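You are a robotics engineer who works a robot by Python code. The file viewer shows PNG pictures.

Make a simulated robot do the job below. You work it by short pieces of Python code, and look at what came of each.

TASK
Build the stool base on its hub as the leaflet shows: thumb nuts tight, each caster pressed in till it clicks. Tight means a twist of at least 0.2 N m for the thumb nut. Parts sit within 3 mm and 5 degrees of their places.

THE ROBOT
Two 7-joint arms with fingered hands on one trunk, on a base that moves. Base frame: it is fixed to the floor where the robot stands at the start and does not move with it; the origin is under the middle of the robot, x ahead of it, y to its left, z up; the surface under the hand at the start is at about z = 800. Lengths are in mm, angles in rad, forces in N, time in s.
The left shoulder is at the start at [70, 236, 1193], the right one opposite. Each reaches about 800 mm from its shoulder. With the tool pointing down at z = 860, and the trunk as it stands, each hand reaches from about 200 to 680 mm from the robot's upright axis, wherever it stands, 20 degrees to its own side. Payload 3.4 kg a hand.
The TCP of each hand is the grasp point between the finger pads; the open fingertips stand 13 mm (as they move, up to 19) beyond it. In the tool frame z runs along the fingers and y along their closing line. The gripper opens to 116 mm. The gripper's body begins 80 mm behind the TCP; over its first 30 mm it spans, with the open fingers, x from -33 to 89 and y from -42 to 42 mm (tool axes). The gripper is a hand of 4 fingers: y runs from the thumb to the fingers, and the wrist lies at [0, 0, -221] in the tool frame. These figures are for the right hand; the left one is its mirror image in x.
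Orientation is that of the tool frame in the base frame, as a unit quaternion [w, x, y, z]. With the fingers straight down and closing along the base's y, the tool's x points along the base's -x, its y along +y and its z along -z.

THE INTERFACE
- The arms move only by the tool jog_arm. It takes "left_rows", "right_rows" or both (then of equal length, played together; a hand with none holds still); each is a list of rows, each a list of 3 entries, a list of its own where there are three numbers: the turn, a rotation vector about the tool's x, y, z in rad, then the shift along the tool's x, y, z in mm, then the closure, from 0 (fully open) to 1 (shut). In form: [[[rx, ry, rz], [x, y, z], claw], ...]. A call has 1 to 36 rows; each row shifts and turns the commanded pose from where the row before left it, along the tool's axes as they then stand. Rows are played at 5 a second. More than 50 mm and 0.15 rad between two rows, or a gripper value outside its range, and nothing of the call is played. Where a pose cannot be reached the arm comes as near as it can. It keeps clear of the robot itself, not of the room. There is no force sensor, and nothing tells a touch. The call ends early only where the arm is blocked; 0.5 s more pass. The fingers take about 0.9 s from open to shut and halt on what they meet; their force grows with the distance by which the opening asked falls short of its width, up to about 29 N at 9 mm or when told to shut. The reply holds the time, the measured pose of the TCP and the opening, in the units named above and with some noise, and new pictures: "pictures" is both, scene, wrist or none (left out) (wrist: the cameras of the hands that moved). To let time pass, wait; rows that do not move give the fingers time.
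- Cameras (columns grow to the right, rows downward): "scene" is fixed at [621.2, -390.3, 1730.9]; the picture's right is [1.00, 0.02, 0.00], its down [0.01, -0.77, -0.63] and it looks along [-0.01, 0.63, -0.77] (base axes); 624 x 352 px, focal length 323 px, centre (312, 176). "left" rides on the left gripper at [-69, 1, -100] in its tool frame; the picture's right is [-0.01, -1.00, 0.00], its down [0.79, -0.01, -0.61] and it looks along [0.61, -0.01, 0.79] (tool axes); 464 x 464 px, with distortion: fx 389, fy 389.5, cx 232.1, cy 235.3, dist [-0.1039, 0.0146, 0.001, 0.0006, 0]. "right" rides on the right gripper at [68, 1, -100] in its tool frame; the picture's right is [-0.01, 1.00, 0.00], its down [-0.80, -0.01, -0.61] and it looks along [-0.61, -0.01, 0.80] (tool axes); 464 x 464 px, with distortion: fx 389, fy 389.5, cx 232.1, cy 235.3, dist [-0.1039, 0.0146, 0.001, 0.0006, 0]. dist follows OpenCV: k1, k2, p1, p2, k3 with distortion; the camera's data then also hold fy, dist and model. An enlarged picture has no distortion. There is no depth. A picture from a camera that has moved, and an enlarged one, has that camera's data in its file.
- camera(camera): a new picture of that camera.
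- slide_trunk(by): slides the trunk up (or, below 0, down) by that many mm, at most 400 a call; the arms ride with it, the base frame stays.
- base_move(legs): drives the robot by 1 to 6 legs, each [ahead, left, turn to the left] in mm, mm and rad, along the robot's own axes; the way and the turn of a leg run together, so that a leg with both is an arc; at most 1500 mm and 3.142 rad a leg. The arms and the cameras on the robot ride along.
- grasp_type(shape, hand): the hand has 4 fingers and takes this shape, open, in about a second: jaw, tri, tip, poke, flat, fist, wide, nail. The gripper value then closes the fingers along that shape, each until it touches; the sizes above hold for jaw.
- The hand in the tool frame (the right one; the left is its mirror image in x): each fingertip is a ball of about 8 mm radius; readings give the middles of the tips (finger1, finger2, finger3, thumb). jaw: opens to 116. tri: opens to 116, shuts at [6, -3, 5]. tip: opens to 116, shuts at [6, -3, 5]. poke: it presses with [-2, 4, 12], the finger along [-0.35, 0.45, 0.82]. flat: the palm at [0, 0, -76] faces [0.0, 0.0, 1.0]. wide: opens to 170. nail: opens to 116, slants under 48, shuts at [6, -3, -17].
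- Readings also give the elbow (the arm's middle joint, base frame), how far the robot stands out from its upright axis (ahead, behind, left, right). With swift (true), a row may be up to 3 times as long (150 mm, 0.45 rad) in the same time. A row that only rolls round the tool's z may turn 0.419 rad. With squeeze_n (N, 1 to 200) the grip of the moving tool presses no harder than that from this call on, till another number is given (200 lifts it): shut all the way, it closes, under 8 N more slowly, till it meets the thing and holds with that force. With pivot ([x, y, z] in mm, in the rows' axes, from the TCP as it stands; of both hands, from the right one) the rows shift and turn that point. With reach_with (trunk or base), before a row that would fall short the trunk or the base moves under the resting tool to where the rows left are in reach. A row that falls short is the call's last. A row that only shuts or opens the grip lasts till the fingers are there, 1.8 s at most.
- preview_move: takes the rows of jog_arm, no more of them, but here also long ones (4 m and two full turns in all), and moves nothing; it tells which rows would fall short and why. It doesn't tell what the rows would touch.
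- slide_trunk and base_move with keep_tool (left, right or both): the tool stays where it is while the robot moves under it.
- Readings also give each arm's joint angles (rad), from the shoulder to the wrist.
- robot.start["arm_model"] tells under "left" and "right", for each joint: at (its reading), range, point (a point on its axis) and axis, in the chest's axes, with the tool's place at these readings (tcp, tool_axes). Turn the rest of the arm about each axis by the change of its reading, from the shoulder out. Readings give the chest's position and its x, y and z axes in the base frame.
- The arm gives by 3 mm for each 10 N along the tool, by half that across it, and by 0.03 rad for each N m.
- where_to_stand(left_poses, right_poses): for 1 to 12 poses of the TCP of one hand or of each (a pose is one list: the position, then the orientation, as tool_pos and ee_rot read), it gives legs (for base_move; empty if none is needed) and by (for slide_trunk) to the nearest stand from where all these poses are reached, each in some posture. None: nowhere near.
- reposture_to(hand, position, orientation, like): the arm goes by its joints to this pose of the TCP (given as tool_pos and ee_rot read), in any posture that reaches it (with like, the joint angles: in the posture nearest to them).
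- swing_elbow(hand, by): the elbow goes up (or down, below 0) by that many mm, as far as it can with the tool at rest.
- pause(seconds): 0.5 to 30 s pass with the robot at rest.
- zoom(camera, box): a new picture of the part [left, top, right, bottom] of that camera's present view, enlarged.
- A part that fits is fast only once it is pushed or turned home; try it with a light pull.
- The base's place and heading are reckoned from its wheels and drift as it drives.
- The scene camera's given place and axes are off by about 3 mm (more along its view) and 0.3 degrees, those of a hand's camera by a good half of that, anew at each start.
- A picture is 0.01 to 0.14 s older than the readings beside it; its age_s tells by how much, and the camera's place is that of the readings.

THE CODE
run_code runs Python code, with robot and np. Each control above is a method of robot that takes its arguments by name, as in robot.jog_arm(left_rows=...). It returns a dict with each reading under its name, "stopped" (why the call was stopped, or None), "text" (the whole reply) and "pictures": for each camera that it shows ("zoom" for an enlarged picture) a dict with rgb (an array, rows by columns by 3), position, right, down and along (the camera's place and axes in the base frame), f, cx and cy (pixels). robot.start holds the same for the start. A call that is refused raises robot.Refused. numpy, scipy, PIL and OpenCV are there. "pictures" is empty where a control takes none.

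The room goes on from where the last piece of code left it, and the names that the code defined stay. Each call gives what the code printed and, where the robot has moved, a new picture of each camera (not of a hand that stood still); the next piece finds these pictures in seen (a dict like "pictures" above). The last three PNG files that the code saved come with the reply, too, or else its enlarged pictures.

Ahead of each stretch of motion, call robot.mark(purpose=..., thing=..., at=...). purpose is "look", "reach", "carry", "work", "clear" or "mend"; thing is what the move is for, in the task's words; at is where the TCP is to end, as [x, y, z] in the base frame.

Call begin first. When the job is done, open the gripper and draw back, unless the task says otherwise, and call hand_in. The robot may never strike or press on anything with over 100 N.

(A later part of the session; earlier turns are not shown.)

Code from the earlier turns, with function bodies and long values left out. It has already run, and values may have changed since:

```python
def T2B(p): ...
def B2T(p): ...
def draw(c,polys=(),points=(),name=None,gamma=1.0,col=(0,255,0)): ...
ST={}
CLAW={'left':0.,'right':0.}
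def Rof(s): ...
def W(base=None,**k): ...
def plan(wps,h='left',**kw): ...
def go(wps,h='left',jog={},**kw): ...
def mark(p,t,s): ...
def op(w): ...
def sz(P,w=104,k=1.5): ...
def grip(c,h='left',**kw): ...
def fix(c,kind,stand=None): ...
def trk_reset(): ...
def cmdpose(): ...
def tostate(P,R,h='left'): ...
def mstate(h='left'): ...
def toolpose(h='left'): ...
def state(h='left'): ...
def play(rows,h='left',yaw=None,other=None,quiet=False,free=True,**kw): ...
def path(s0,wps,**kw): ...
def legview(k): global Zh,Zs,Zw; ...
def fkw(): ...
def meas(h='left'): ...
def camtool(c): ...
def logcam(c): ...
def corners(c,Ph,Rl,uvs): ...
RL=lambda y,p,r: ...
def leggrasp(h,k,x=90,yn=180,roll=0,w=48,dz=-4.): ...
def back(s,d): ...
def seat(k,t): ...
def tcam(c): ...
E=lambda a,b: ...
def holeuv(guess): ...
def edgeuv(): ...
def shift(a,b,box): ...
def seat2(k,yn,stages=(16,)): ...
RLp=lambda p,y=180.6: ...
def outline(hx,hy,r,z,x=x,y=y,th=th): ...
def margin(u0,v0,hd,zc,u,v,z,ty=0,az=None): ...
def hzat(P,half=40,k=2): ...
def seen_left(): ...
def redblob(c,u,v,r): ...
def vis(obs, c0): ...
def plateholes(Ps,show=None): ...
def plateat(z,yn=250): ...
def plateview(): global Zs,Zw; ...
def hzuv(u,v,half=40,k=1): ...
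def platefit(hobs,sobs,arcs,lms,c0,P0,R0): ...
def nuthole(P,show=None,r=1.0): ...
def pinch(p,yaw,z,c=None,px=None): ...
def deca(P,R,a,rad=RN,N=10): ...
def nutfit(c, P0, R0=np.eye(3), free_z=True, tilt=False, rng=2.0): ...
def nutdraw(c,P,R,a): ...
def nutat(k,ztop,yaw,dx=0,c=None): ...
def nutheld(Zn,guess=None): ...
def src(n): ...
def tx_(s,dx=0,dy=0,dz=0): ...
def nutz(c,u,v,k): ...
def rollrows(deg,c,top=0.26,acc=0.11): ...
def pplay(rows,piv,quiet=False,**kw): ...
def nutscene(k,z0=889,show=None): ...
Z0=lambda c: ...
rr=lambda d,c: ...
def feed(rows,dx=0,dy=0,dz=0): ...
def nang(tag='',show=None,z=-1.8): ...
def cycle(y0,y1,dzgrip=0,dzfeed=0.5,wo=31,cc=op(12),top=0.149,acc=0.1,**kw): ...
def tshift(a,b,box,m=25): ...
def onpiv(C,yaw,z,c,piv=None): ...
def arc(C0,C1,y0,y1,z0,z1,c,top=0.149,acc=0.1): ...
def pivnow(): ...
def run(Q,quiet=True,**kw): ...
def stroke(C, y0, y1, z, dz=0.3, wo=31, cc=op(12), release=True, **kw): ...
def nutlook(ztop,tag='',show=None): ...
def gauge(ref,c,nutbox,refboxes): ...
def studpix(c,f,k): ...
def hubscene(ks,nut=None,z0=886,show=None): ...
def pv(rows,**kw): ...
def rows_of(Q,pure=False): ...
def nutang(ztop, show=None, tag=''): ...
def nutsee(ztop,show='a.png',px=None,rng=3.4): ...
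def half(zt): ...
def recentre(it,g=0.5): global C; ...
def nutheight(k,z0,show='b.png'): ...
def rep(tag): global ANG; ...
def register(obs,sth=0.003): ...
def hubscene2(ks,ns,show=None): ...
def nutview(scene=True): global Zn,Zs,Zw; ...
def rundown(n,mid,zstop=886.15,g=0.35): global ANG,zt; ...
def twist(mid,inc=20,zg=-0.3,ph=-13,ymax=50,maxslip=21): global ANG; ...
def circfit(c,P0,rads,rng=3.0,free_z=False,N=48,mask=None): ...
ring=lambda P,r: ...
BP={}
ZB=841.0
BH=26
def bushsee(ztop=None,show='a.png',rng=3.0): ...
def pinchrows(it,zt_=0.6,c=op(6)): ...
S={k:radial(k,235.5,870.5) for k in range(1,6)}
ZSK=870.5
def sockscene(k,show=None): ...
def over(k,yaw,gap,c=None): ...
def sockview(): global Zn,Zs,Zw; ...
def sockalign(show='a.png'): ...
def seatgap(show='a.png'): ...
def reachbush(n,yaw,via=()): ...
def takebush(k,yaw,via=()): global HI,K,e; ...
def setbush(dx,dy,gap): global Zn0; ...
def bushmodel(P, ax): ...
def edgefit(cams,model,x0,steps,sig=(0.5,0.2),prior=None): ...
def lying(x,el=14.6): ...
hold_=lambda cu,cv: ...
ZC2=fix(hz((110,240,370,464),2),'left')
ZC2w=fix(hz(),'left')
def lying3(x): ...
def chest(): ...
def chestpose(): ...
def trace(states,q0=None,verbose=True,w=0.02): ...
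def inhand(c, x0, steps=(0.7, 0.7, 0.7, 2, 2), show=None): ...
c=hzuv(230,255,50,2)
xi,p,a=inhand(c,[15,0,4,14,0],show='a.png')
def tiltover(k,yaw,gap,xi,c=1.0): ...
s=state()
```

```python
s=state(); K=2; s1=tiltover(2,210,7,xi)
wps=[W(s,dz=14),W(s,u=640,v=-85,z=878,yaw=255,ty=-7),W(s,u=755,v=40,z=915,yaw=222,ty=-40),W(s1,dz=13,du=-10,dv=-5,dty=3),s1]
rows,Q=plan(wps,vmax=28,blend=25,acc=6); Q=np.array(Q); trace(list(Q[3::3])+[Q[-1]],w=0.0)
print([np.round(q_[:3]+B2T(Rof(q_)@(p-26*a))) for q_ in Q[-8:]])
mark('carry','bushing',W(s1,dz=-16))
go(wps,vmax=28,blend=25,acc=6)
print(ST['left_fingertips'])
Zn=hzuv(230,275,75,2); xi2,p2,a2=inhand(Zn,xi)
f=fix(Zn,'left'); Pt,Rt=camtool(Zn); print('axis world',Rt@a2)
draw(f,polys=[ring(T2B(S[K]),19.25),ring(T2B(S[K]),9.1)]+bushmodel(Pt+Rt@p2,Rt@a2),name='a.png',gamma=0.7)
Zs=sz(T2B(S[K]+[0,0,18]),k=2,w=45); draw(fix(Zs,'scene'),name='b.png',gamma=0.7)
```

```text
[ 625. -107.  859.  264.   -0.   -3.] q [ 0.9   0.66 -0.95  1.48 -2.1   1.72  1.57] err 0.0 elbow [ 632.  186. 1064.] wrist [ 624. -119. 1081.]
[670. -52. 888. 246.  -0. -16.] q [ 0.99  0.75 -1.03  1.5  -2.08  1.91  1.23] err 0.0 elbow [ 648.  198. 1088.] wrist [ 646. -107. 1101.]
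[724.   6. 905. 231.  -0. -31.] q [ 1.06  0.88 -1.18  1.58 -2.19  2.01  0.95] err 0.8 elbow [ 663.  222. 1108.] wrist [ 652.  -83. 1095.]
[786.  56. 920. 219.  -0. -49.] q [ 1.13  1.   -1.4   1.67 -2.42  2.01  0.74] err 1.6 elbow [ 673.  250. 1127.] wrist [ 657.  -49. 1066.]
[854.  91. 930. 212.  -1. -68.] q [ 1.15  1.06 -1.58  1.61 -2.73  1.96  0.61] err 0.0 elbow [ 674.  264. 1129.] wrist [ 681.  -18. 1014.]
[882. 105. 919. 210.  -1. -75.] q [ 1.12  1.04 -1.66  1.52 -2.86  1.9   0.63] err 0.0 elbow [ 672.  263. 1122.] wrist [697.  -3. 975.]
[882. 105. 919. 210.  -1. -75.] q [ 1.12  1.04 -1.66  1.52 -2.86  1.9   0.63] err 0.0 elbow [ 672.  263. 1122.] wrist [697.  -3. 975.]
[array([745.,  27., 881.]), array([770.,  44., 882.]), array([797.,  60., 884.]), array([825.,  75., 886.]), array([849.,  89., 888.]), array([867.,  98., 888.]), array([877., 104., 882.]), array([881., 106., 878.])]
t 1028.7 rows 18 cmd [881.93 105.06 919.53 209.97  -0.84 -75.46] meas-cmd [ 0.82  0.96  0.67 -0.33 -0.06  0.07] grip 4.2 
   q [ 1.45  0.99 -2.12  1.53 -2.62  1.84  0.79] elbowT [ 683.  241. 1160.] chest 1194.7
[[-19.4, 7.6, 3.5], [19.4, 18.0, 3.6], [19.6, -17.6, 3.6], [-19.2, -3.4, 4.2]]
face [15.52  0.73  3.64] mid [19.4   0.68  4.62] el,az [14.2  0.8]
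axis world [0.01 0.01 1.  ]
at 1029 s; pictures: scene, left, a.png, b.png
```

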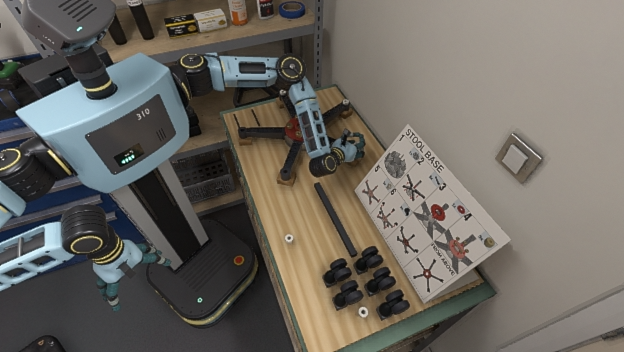

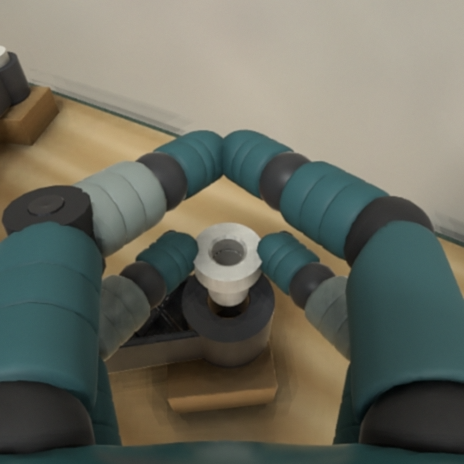

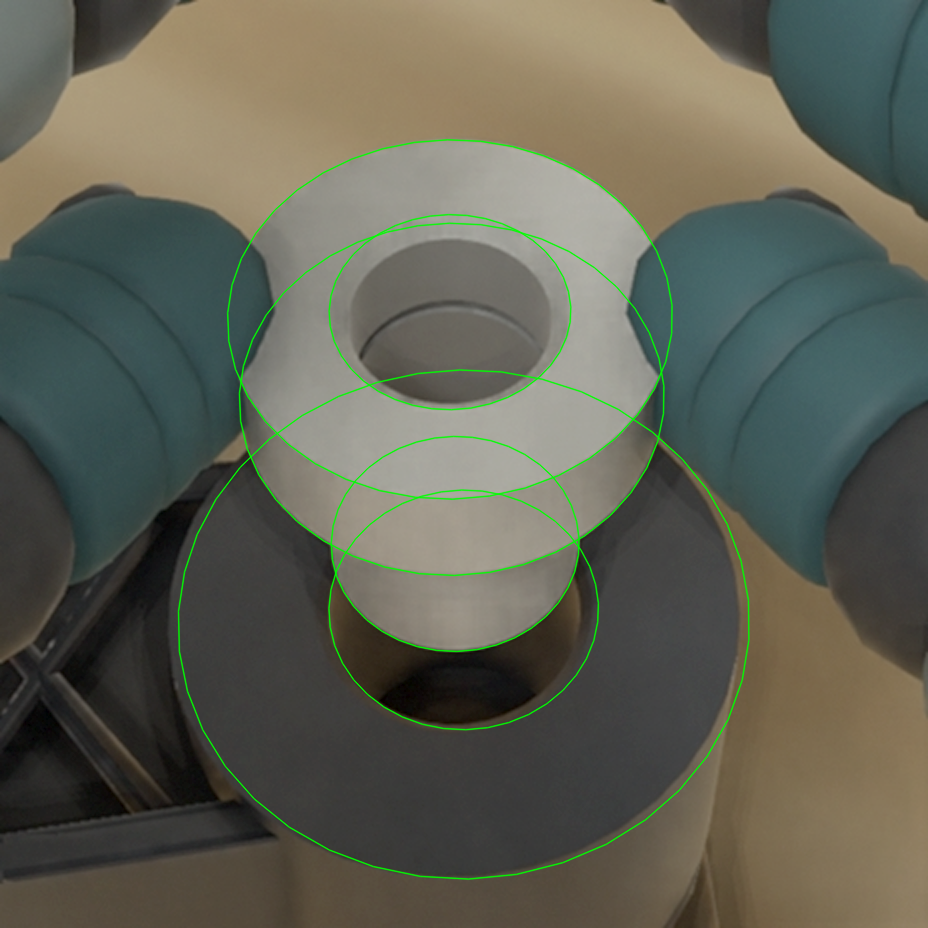

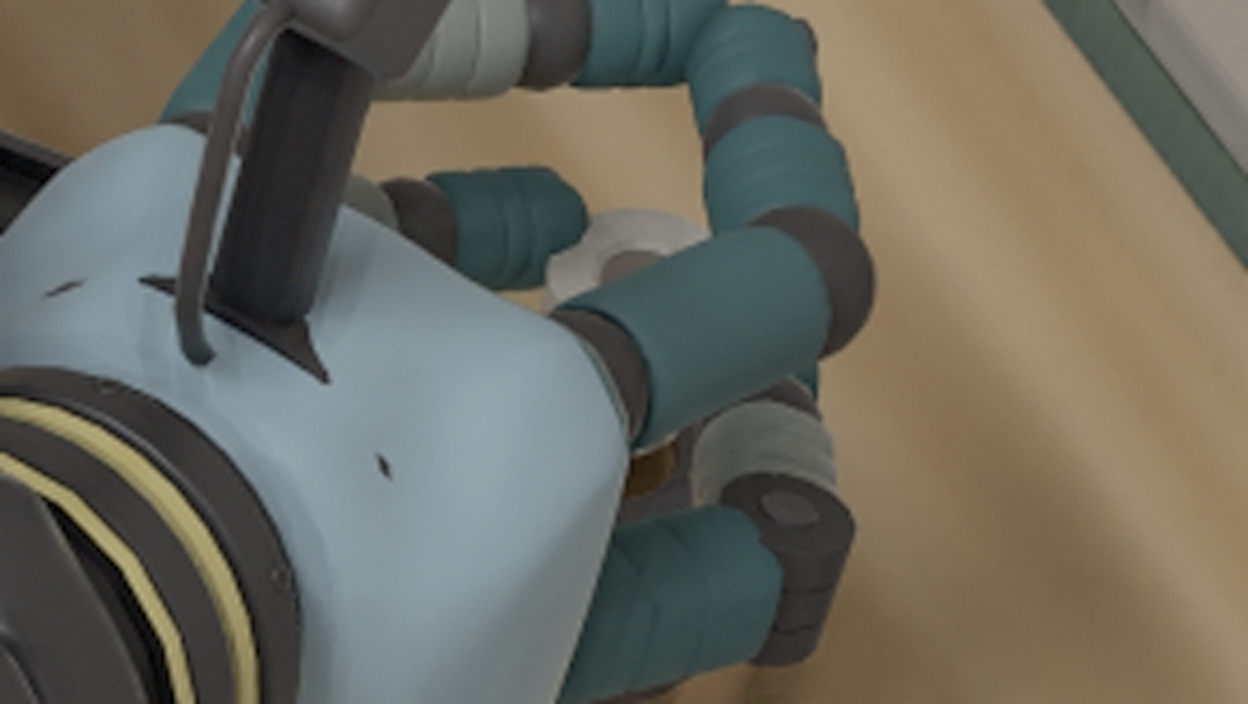

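```python
Ps=circfit(f,T2B(S[K]),[(19.25,0,1.),(9.1,0,1.)],rng=3.0,N=72)
Ps2=circfit(f,Ps,[(19.25,0,1.),(9.1,0,1.)],rng=0.75,N=72,free_z=True)
E=Pt+Rt@(p2-26*a2); print(B2T(Ps),B2T(Ps2),'end',B2T(E),'d',B2T(Ps-E),B2T(Ps2-E))
draw(f,polys=[ring(Ps,19.25),ring(Ps,9.1)],name='a.png',gamma=0.7)
```

```text
[880.93 106.53 870.5 ] [880.87 106.49 870.65] end [880.67 106.12 878.58] d [ 0.25  0.41 -8.08] [ 0.19  0.37 -7.93]
at 1029 s; pictures: a.png
```

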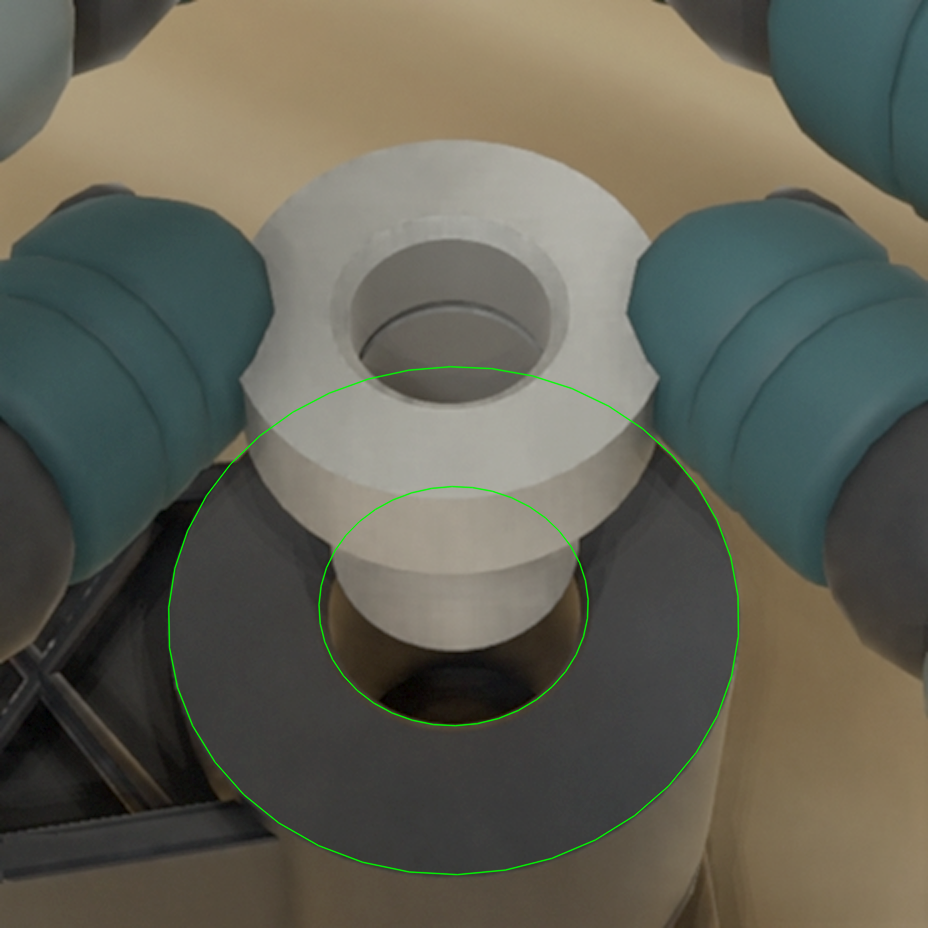

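```python
s=state(); Zn0=Zn
go([W(s,du=0.25,dv=0.4,dz=-5),W(s,du=0.25,dv=0.4,dz=-18.5)],vmax=4.5,blend=1,acc=4.5,jog=dict(free=False))
Zn=hzuv(230,275,75,2); xi3,p3,a3=inhand(Zn,xi2,show='a.png')
```

```text
t 1030.0 rows 5 cmd [882.11 105.48 901.05 209.97  -0.84 -75.46] meas-cmd [ 0.6  -1.07 -0.45 -0.33 -0.06  0.07] grip 3.4 
   q [ 1.41  0.96 -2.12  1.48 -2.62  1.81  0.82] elbowT [ 677.  233. 1155.] chest 1194.7
face [11.57  0.73  0.85] mid [15.44  0.79  1.85] el,az [14.4 -1. ]
at 1030 s; pictures: scene, left, a.png
```

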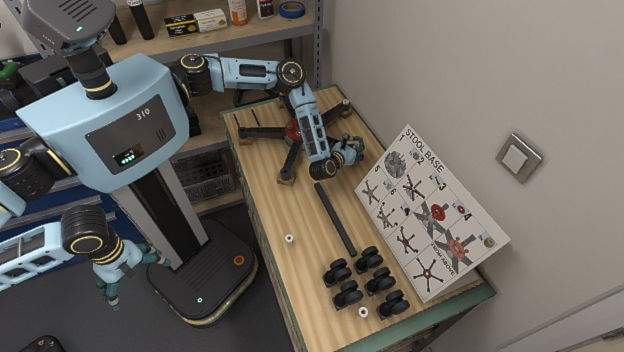

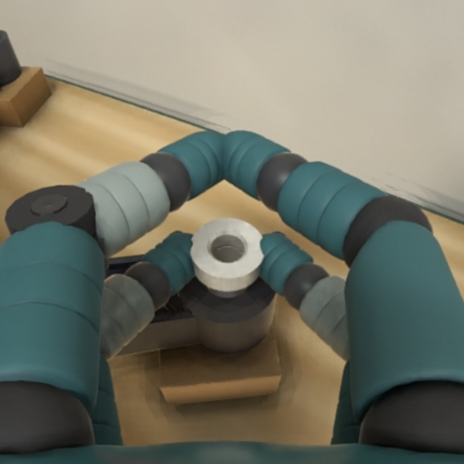

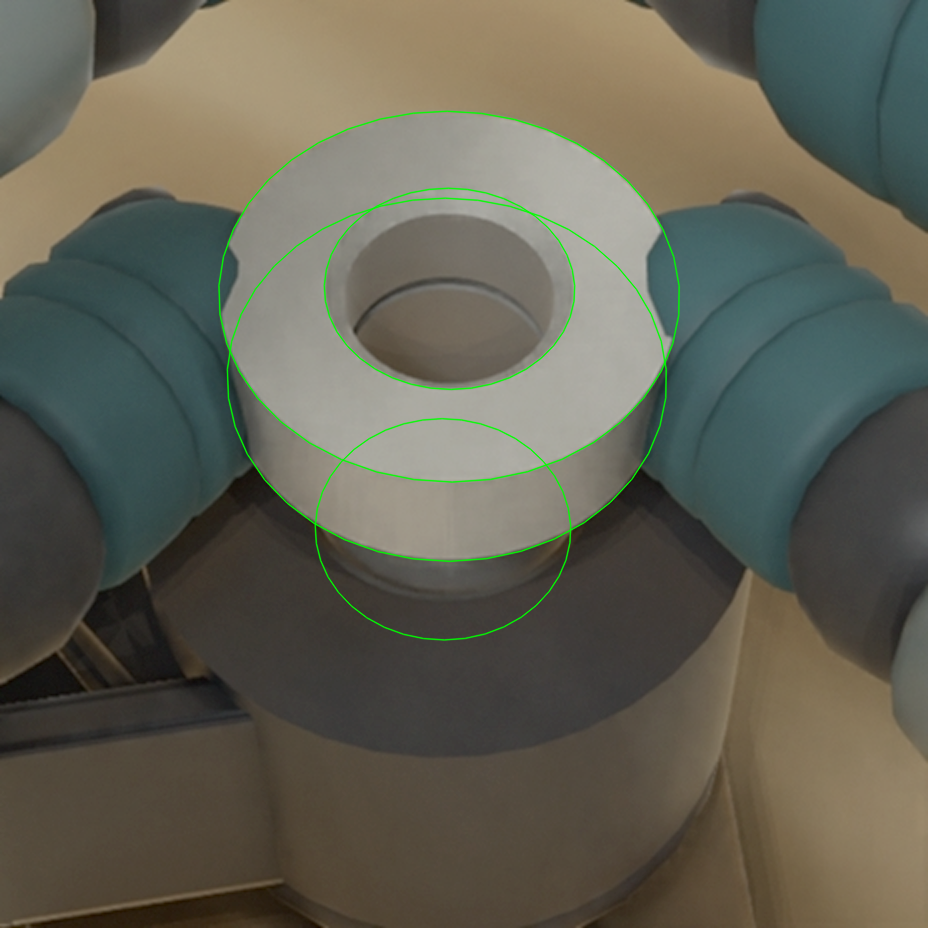

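```python
f=fix(Zn,'left'); Pt,Rt=camtool(Zn)
Ps=circfit(f,T2B([880.9,106.5,870.5]),[(19.25,0,1.),(9.1,0,1.)],rng=3.0,N=72)
E=Pt+Rt@(p3-26*a3); print(B2T(Ps),'end',B2T(E),'d',B2T(Ps-E),'axis',B2T(Rt@a3), ST['left_fingertips'])
draw(f,polys=[ring(Ps,19.25),ring(Ps,9.1)],name='a.png',gamma=0.6)
```

```text
[881.46 107.55 870.5 ] end [880.22 107.05 865.09] d [1.25 0.5  5.41] axis [ 0.02 -0.02  1.  ] [[-18.7, 6.4, 3.6], [19.0, 15.5, 4.1], [18.7, -13.5, 3.9], [-19.6, -3.1, 3.9]]
at 1030 s; pictures: a.png
```

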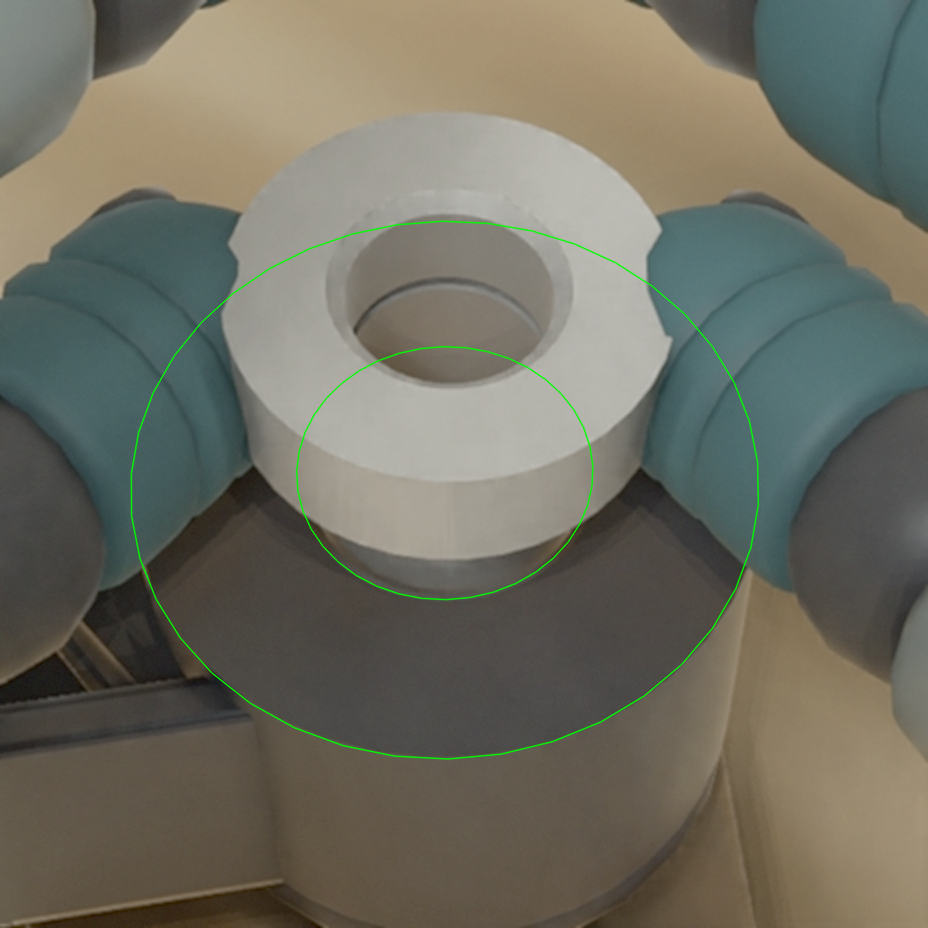

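```python
grip(op(36),quiet=True)
Zn=hzuv(230,275,75,2); g_=seatgap()
```

```text
bushing top over socket top 8.31 side 0.04
at 1032 s; pictures: scene, left, a.png
```

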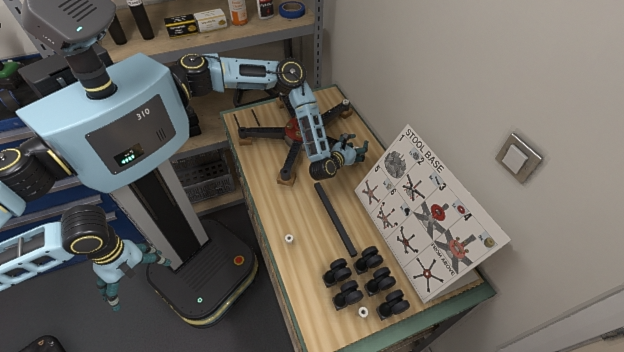

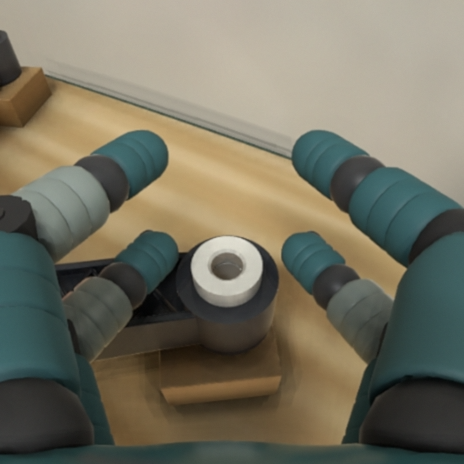

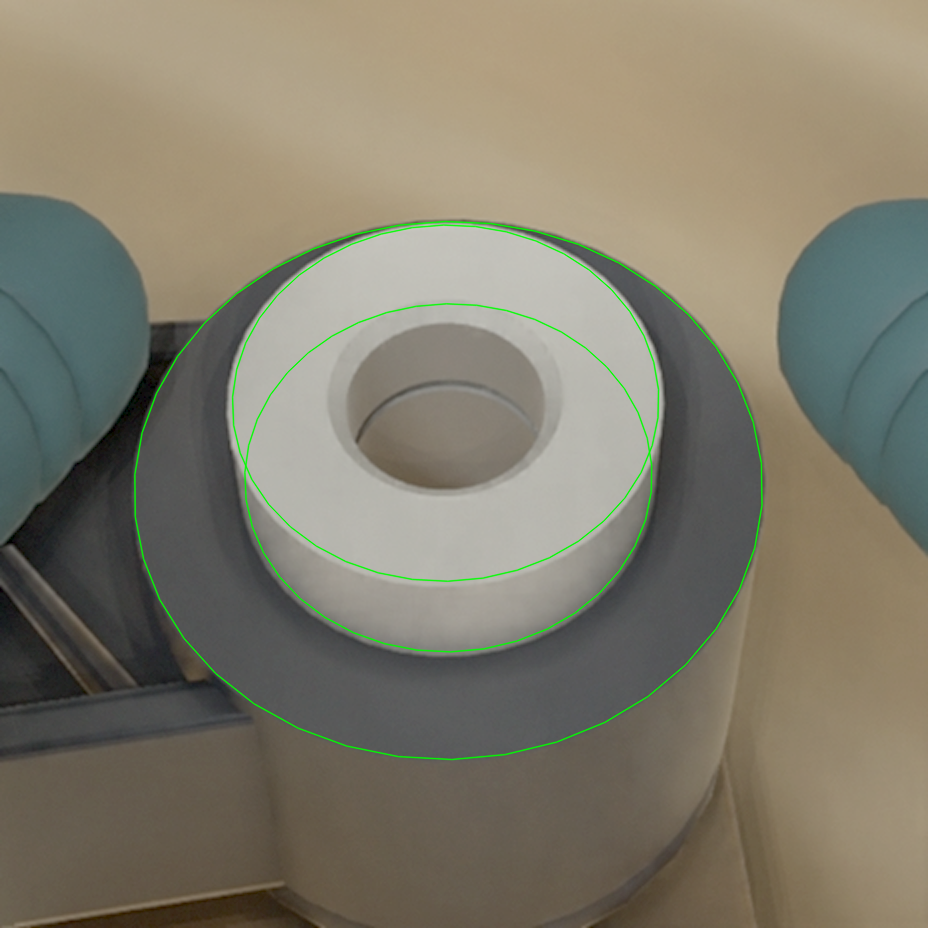

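```python
s=state(); g=onpiv(B2T(BP['b1'])[:2],205,ZB+0.6,op(34)); print(g); mark('reach','bushing',g)
wps=[W(s,dz=24,du=-8,dv=-4),W(s,u=760,v=35,z=922,yaw=212,tx=0,ty=-42),W(g,du=45,dv=35,z=900,yaw=207,ty=-6),W(g,z=866),g]
rows,Q=plan(wps,vmax=36,blend=24,acc=8); Q=np.array(Q); print(Q[:,:6].round()); trace(list(Q[3::4])+[Q[-1]],w=0.0)
go(wps,vmax=36,blend=24,acc=8)
it=bushsee(ZB)
```

```text
[ 551.25 -119.83  841.6   205.      0.      0.      0.71]
[[ 882.  105.  901.  210.   -1.  -75.]
 [ 880.  104.  908.  210.   -1.  -75.]
 [ 873.  101.  920.  210.   -1.  -75.]
 [ 854.   90.  924.  210.   -1.  -70.]
 [ 831.   76.  924.  211.   -1.  -63.]
 [ 804.   61.  923.  211.   -0.  -55.]
 [ 778.   45.  922.  212.   -0.  -47.]
 [ 749.   27.  920.  212.   -0.  -40.]
 [ 722.    7.  917.  211.    0.  -34.]
 [ 695.  -12.  913.  210.    0.  -28.]
 [ 668.  -32.  910.  209.    0.  -22.]
 [ 641.  -52.  906.  208.    0.  -16.]
 [ 614.  -72.  902.  208.    0.  -10.]
 [ 588.  -91.  893.  207.    0.   -5.]
 [ 567. -107.  878.  206.    0.   -2.]
 [ 554. -118.  863.  205.    0.   -0.]
 [ 551. -120.  849.  205.    0.    0.]
 [ 551. -120.  842.  205.    0.    0.]]
[854.  90. 924. 210.  -1. -70.] q [ 1.48  1.   -2.06  1.61 -2.54  1.87  0.78] err 0.0 elbow [ 679.  241. 1166.] wrist [ 676.  -16. 1001.]
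[749.  27. 920. 212.  -0. -40.] q [ 1.5   1.01 -1.81  1.79 -2.14  1.81  0.83] err 0.0 elbow [ 680.  241. 1177.] wrist [ 629.  -47. 1091.]
[641. -52. 906. 208.   0. -16.] q [ 1.44  0.89 -1.65  1.78 -1.86  1.63  0.88] err 0.0 elbow [ 672.  208. 1169.] wrist [ 588.  -81. 1119.]
[ 554. -118.  863.  205.    0.   -0.] q [ 1.33  0.7  -1.59  1.64 -1.77  1.41  0.87] err 0.0 elbow [ 652.  164. 1140.] wrist [ 553. -118. 1085.]
[ 551. -120.  842.  205.    0.    0.] q [ 1.3   0.68 -1.61  1.6  -1.79  1.36  0.86] err 0.0 elbow [ 648.  161. 1131.] wrist [ 551. -120. 1063.]
t 1035.4 rows 17 cmd [ 551.34 -119.79  841.81  204.97   -0.     -0.02] meas-cmd [-0.46 -0.17  1.09  0.11  0.1  -0.19] grip 33.7 
   q [ 1.3   0.68 -1.61  1.61 -1.8   1.37  0.88] elbowT [ 649.  158. 1129.] chest 1194.0
t 1035.4 intool [18.5  0.7  1.6]
at 1035 s; pictures: scene, left, a.png
```

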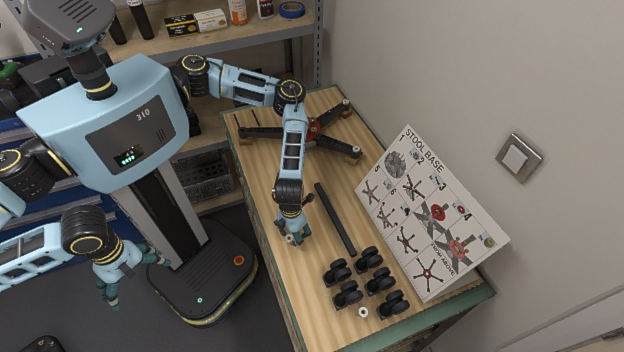

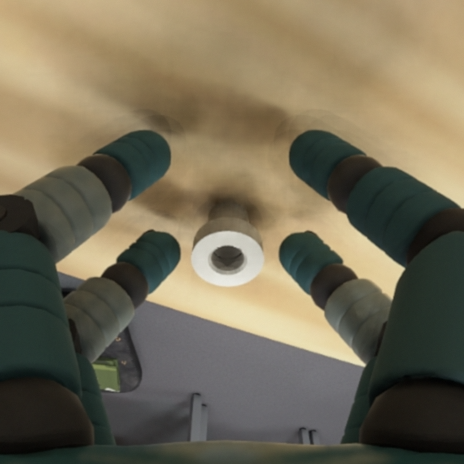

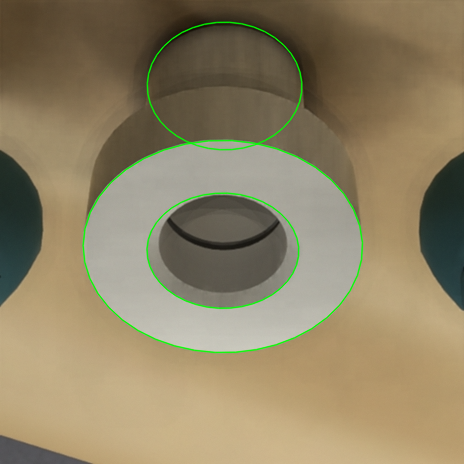

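```python
def pinch5(it):
    d=np.array([it[0]-19.3,it[1]-0.3,it[2]-0.3]); assert np.abs(d).max()<4.5
    play(([[[0,0,0],[float(round(x,1)) for x in d],CLAW['left']],Z0(CLAW['left'])] if np.abs(d).max()>0.6 else [])+[Z0(1.0)],squeeze_n=5,quiet=True)
    tips=np.array(ST['left_fingertips']); print(tips.tolist())
    c=hzuv(230,245,55,2); xi,p,a=inhand(c,[19.3,0.3,0.3,89,0],steps=(0.7,0.7,0.7,2,0.01),show='a.png'); return xi,p,a
def upright(c,x0=(19.3,0.3,0.3,0,0),show=None):
    f=fix(c,'left'); Pt,Rt=camtool(c)
    def pa(x):
        a=np.array([np.radians(x[3]),np.radians(x[4]),-1.]); return np.array(x[:3]),a/np.linalg.norm(a)
    def M(x):
        p,a=pa(x); return bushmodel(Pt+Rt@p,Rt@a)
    x=edgefit([f],M,x0,[0.7,0.7,0.7,1.5,1.5],sig=(0.4,0.15,0.1))
    if show: draw(f,polys=M(x),name=show,gamma=0.7)
    print('face',x[:3].round(2),'lean',x[3:].round(1)); return (x,)+pa(x)
def pinch5(it):
    d=np.array([it[0]-19.3,it[1]-0.3,it[2]-0.3]); assert np.abs(d).max()<4.5
    play(([[[0,0,0],[float(round(x,1)) for x in d],CLAW['left']],Z0(CLAW['left'])] if np.abs(d).max()>0.6 else [])+[Z0(1.0)],squeeze_n=5,quiet=True)
    tips=np.array(ST['left_fingertips']); print(tips.tolist())
    return upright(hzuv(230,245,55,2),show='a.png')
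xi,p,a=pinch5(it)
```

```text
[[-18.4, 7.9, 4.9], [19.0, 16.9, 4.6], [19.4, -18.1, 5.2], [-18.3, -3.2, 5.4]]
face [19.57  0.06 -0.71] lean [ 0.7 -0.1]
at 1038 s; pictures: scene, left, a.png
```

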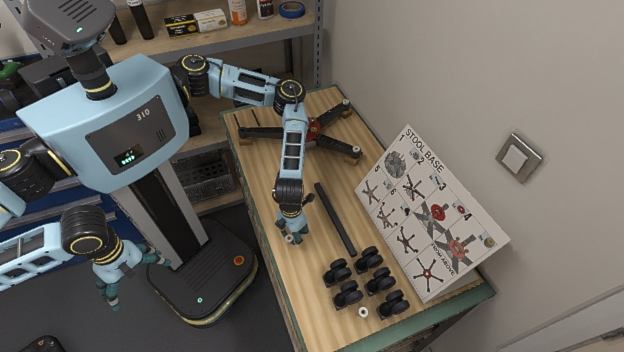

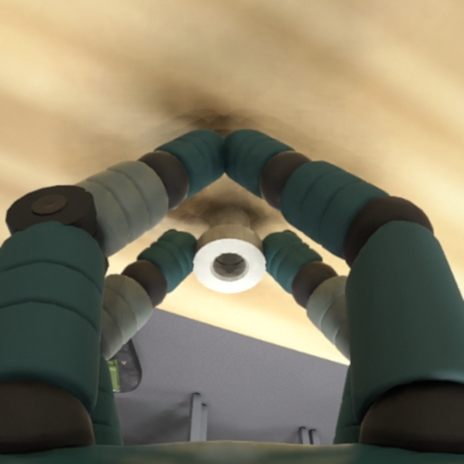

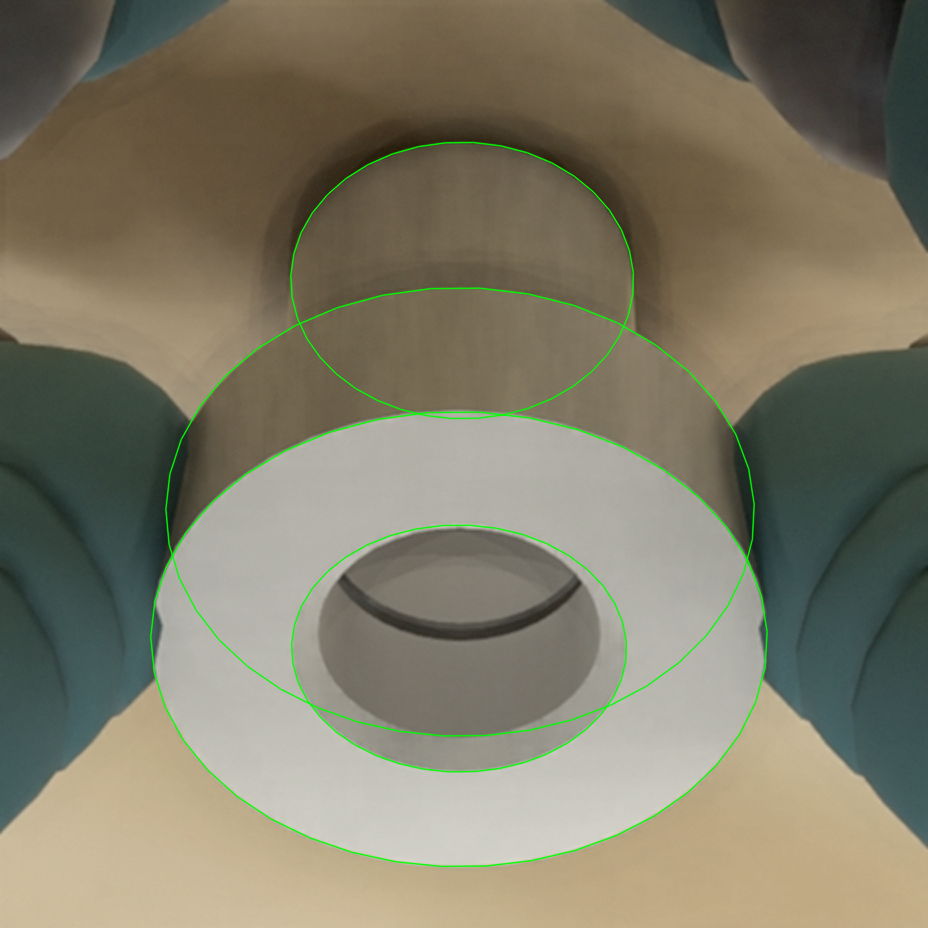

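```python
HI=xi[:3].copy(); K=3; s1=over(3,205,6); s=state(); mark('carry','bushing',W(s1,dz=-16))
wps=[W(s,dz=14),W(s,z=915,du=22,dv=75),W(s1,z=922,du=-5,dv=-15),s1]
rows,Q=plan(wps,vmax=36,blend=24,acc=8); Q=np.array(Q); print(Q[:,:4].round()); trace([Q[len(Q)//2],Q[-1]],w=0.0)
go(wps,vmax=36,blend=24,acc=8)
print(ST['left_fingertips']); sockview(); e=sockalign(); xi,p,a=upright(Zn,xi)
```

```text
[[ 552. -119.  841.  205.]
 [ 552. -119.  848.  205.]
 [ 554. -111.  860.  205.]
 [ 559.  -95.  874.  205.]
 [ 566.  -72.  892.  205.]
 [ 574.  -45.  911.  205.]
 [ 583.  -14.  916.  205.]
 [ 593.   18.  918.  205.]
 [ 603.   50.  920.  205.]
 [ 611.   78.  921.  205.]
 [ 618.   99.  918.  205.]
 [ 621.  110.  908.  205.]
 [ 623.  114.  902.  205.]]
[583. -14. 916. 205.  -0.  -0.] q [ 1.39  1.13 -1.56  2.07 -1.71  1.48  0.86] err 0.0 elbow [ 681.  273. 1170.] wrist [ 583.  -14. 1138.]
[623. 114. 902. 205.   0.   0.] q [ 1.33  1.66 -1.61  2.34 -1.75  1.36  0.62] err 0.0 elbow [ 648.  410. 1193.] wrist [ 623.  114. 1123.]
t 1040.9 rows 12 cmd [622.54 114.01 901.8  205.03   0.02  -0.04] meas-cmd [-0.5   0.07  0.4   0.05  0.13 -0.02] grip 2.7 
   q [ 1.28  1.65 -1.56  2.35 -1.76  1.36  0.64] elbowT [ 651.  410. 1193.] chest 1193.3
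[[-18.4, 7.9, 4.9], [19.0, 16.9, 4.6], [19.4, -18.1, 5.2], [-18.3, -3.2, 5.4]]
socket from the bushing end, tool axes [ 0.4  -0.14  5.42] bush intool [19.7  0.  -0.7]
face [19.31  0.07 -1.16] lean [0.7 0. ]
at 1041 s; pictures: scene, left, b.png, a.png
```

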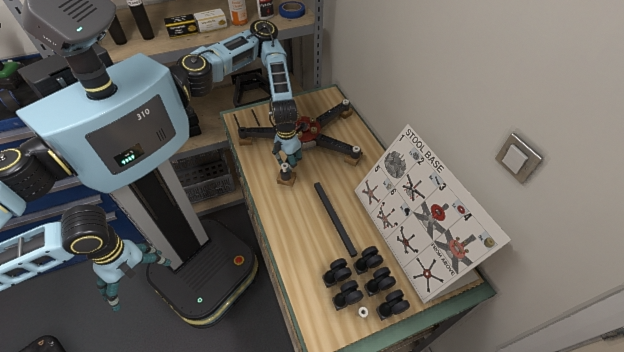

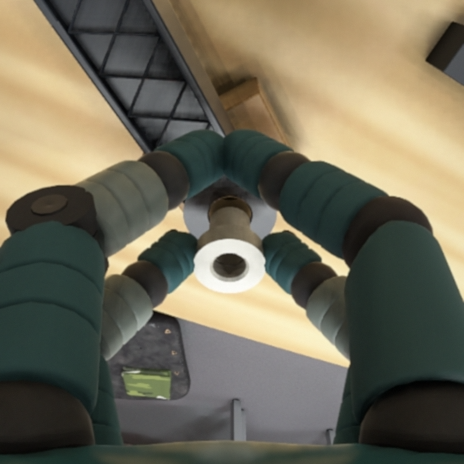

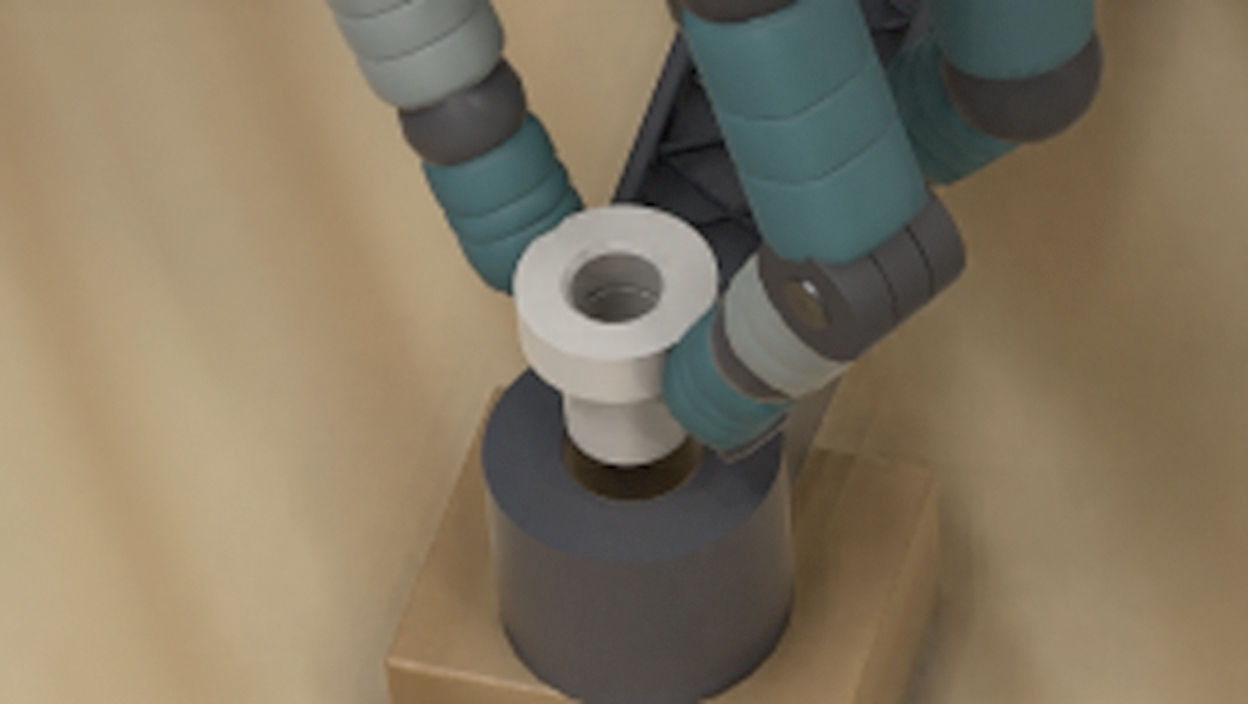

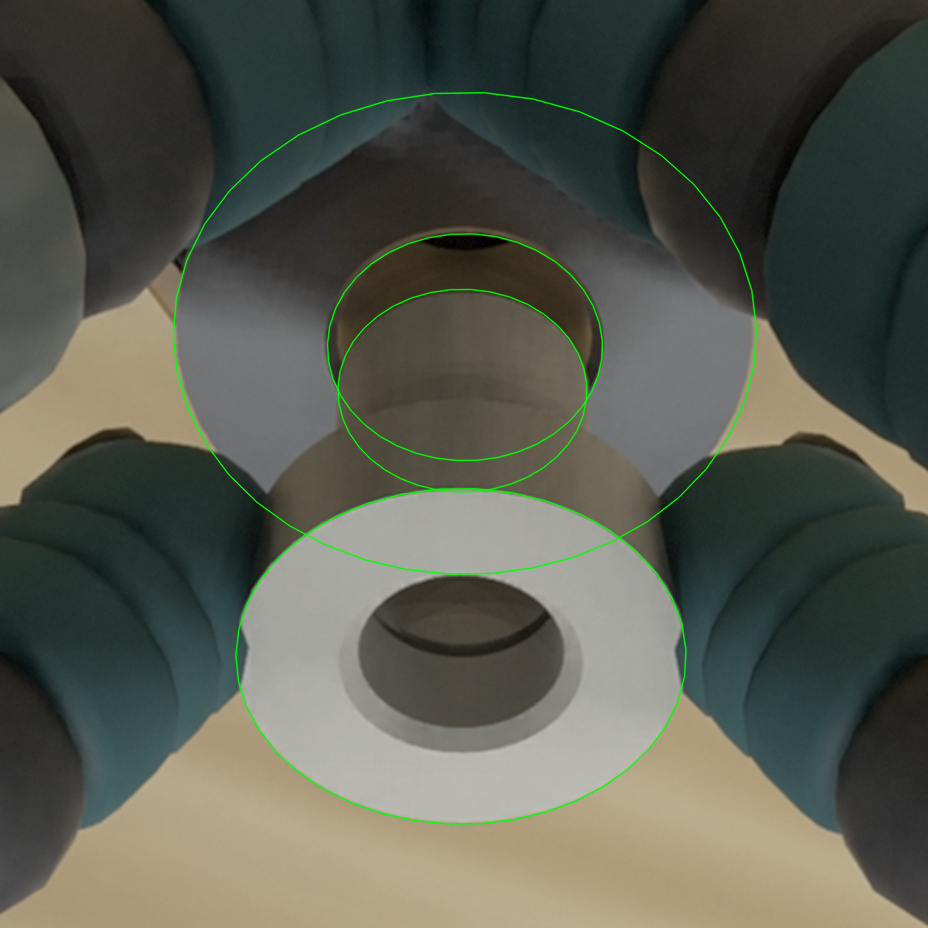

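```python
g_=setbush(0.2,-0.1,5.5)
```

```text
t 1042.1 rows 4 cmd [622.41 113.84 886.8  205.03   0.02  -0.04] meas-cmd [ 0.09  1.35 -0.3   0.05  0.03 -0.07] grip 2.2 
   q [ 1.25  1.63 -1.59  2.33 -1.8   1.32  0.65] elbowT [ 656.  406. 1189.] chest 1193.3
shift in hand (np.float32(0.27), np.float32(-2.21), 0.98)
bushing top over socket top 7.82 side 0.53
at 1043 s; pictures: scene, left, b.png, a.png
```

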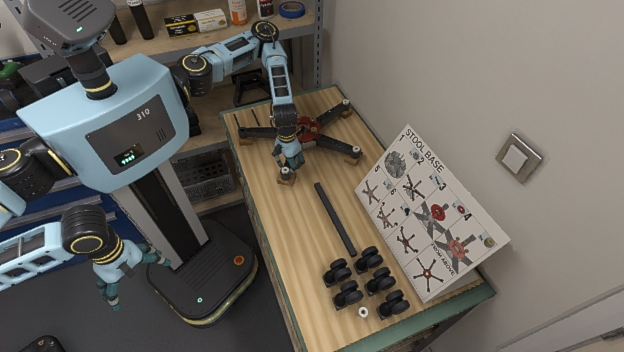

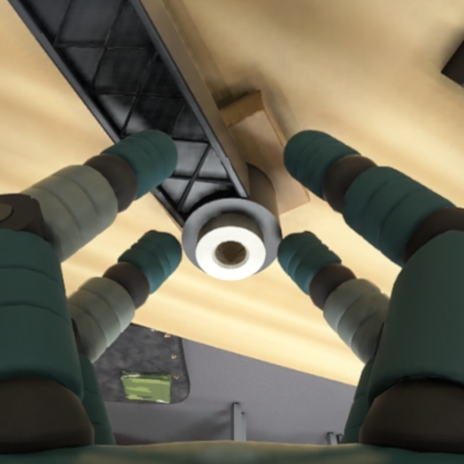

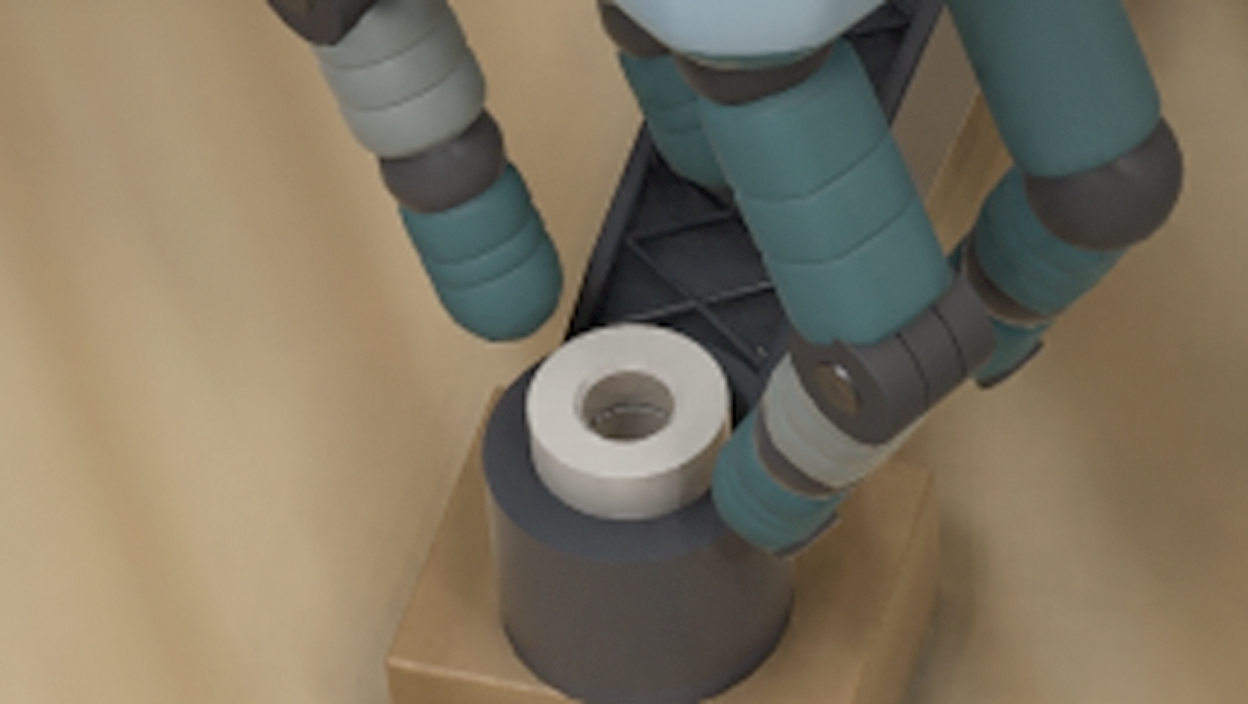

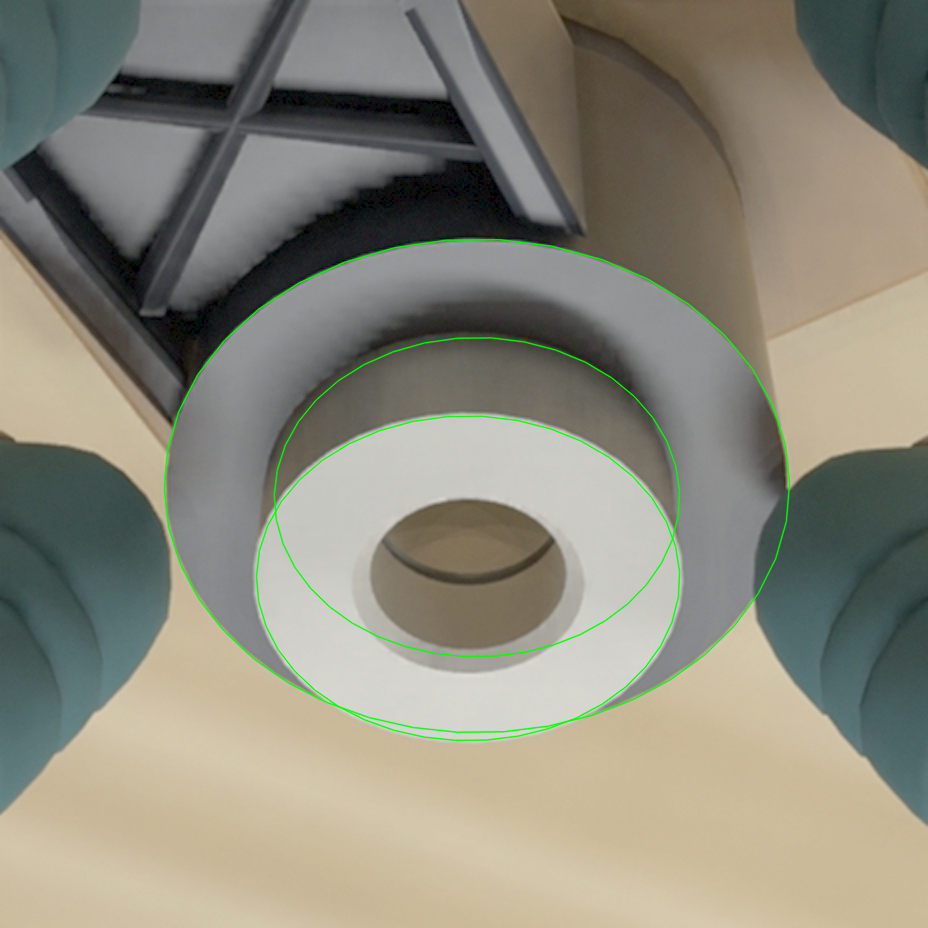

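```python
cs=sz(T2B([670,-370,850]),w=110,k=2); f=fix(cs,'scene')
draw(f,name='a.png',gamma=0.6)
draw(fix(ZC2w,'left'),name='b.png',gamma=0.6)
draw(fix(ZC2,'left'),name='c.png',gamma=0.6)
```

```text
at 1043 s; pictures: a.png, b.png, c.png
```

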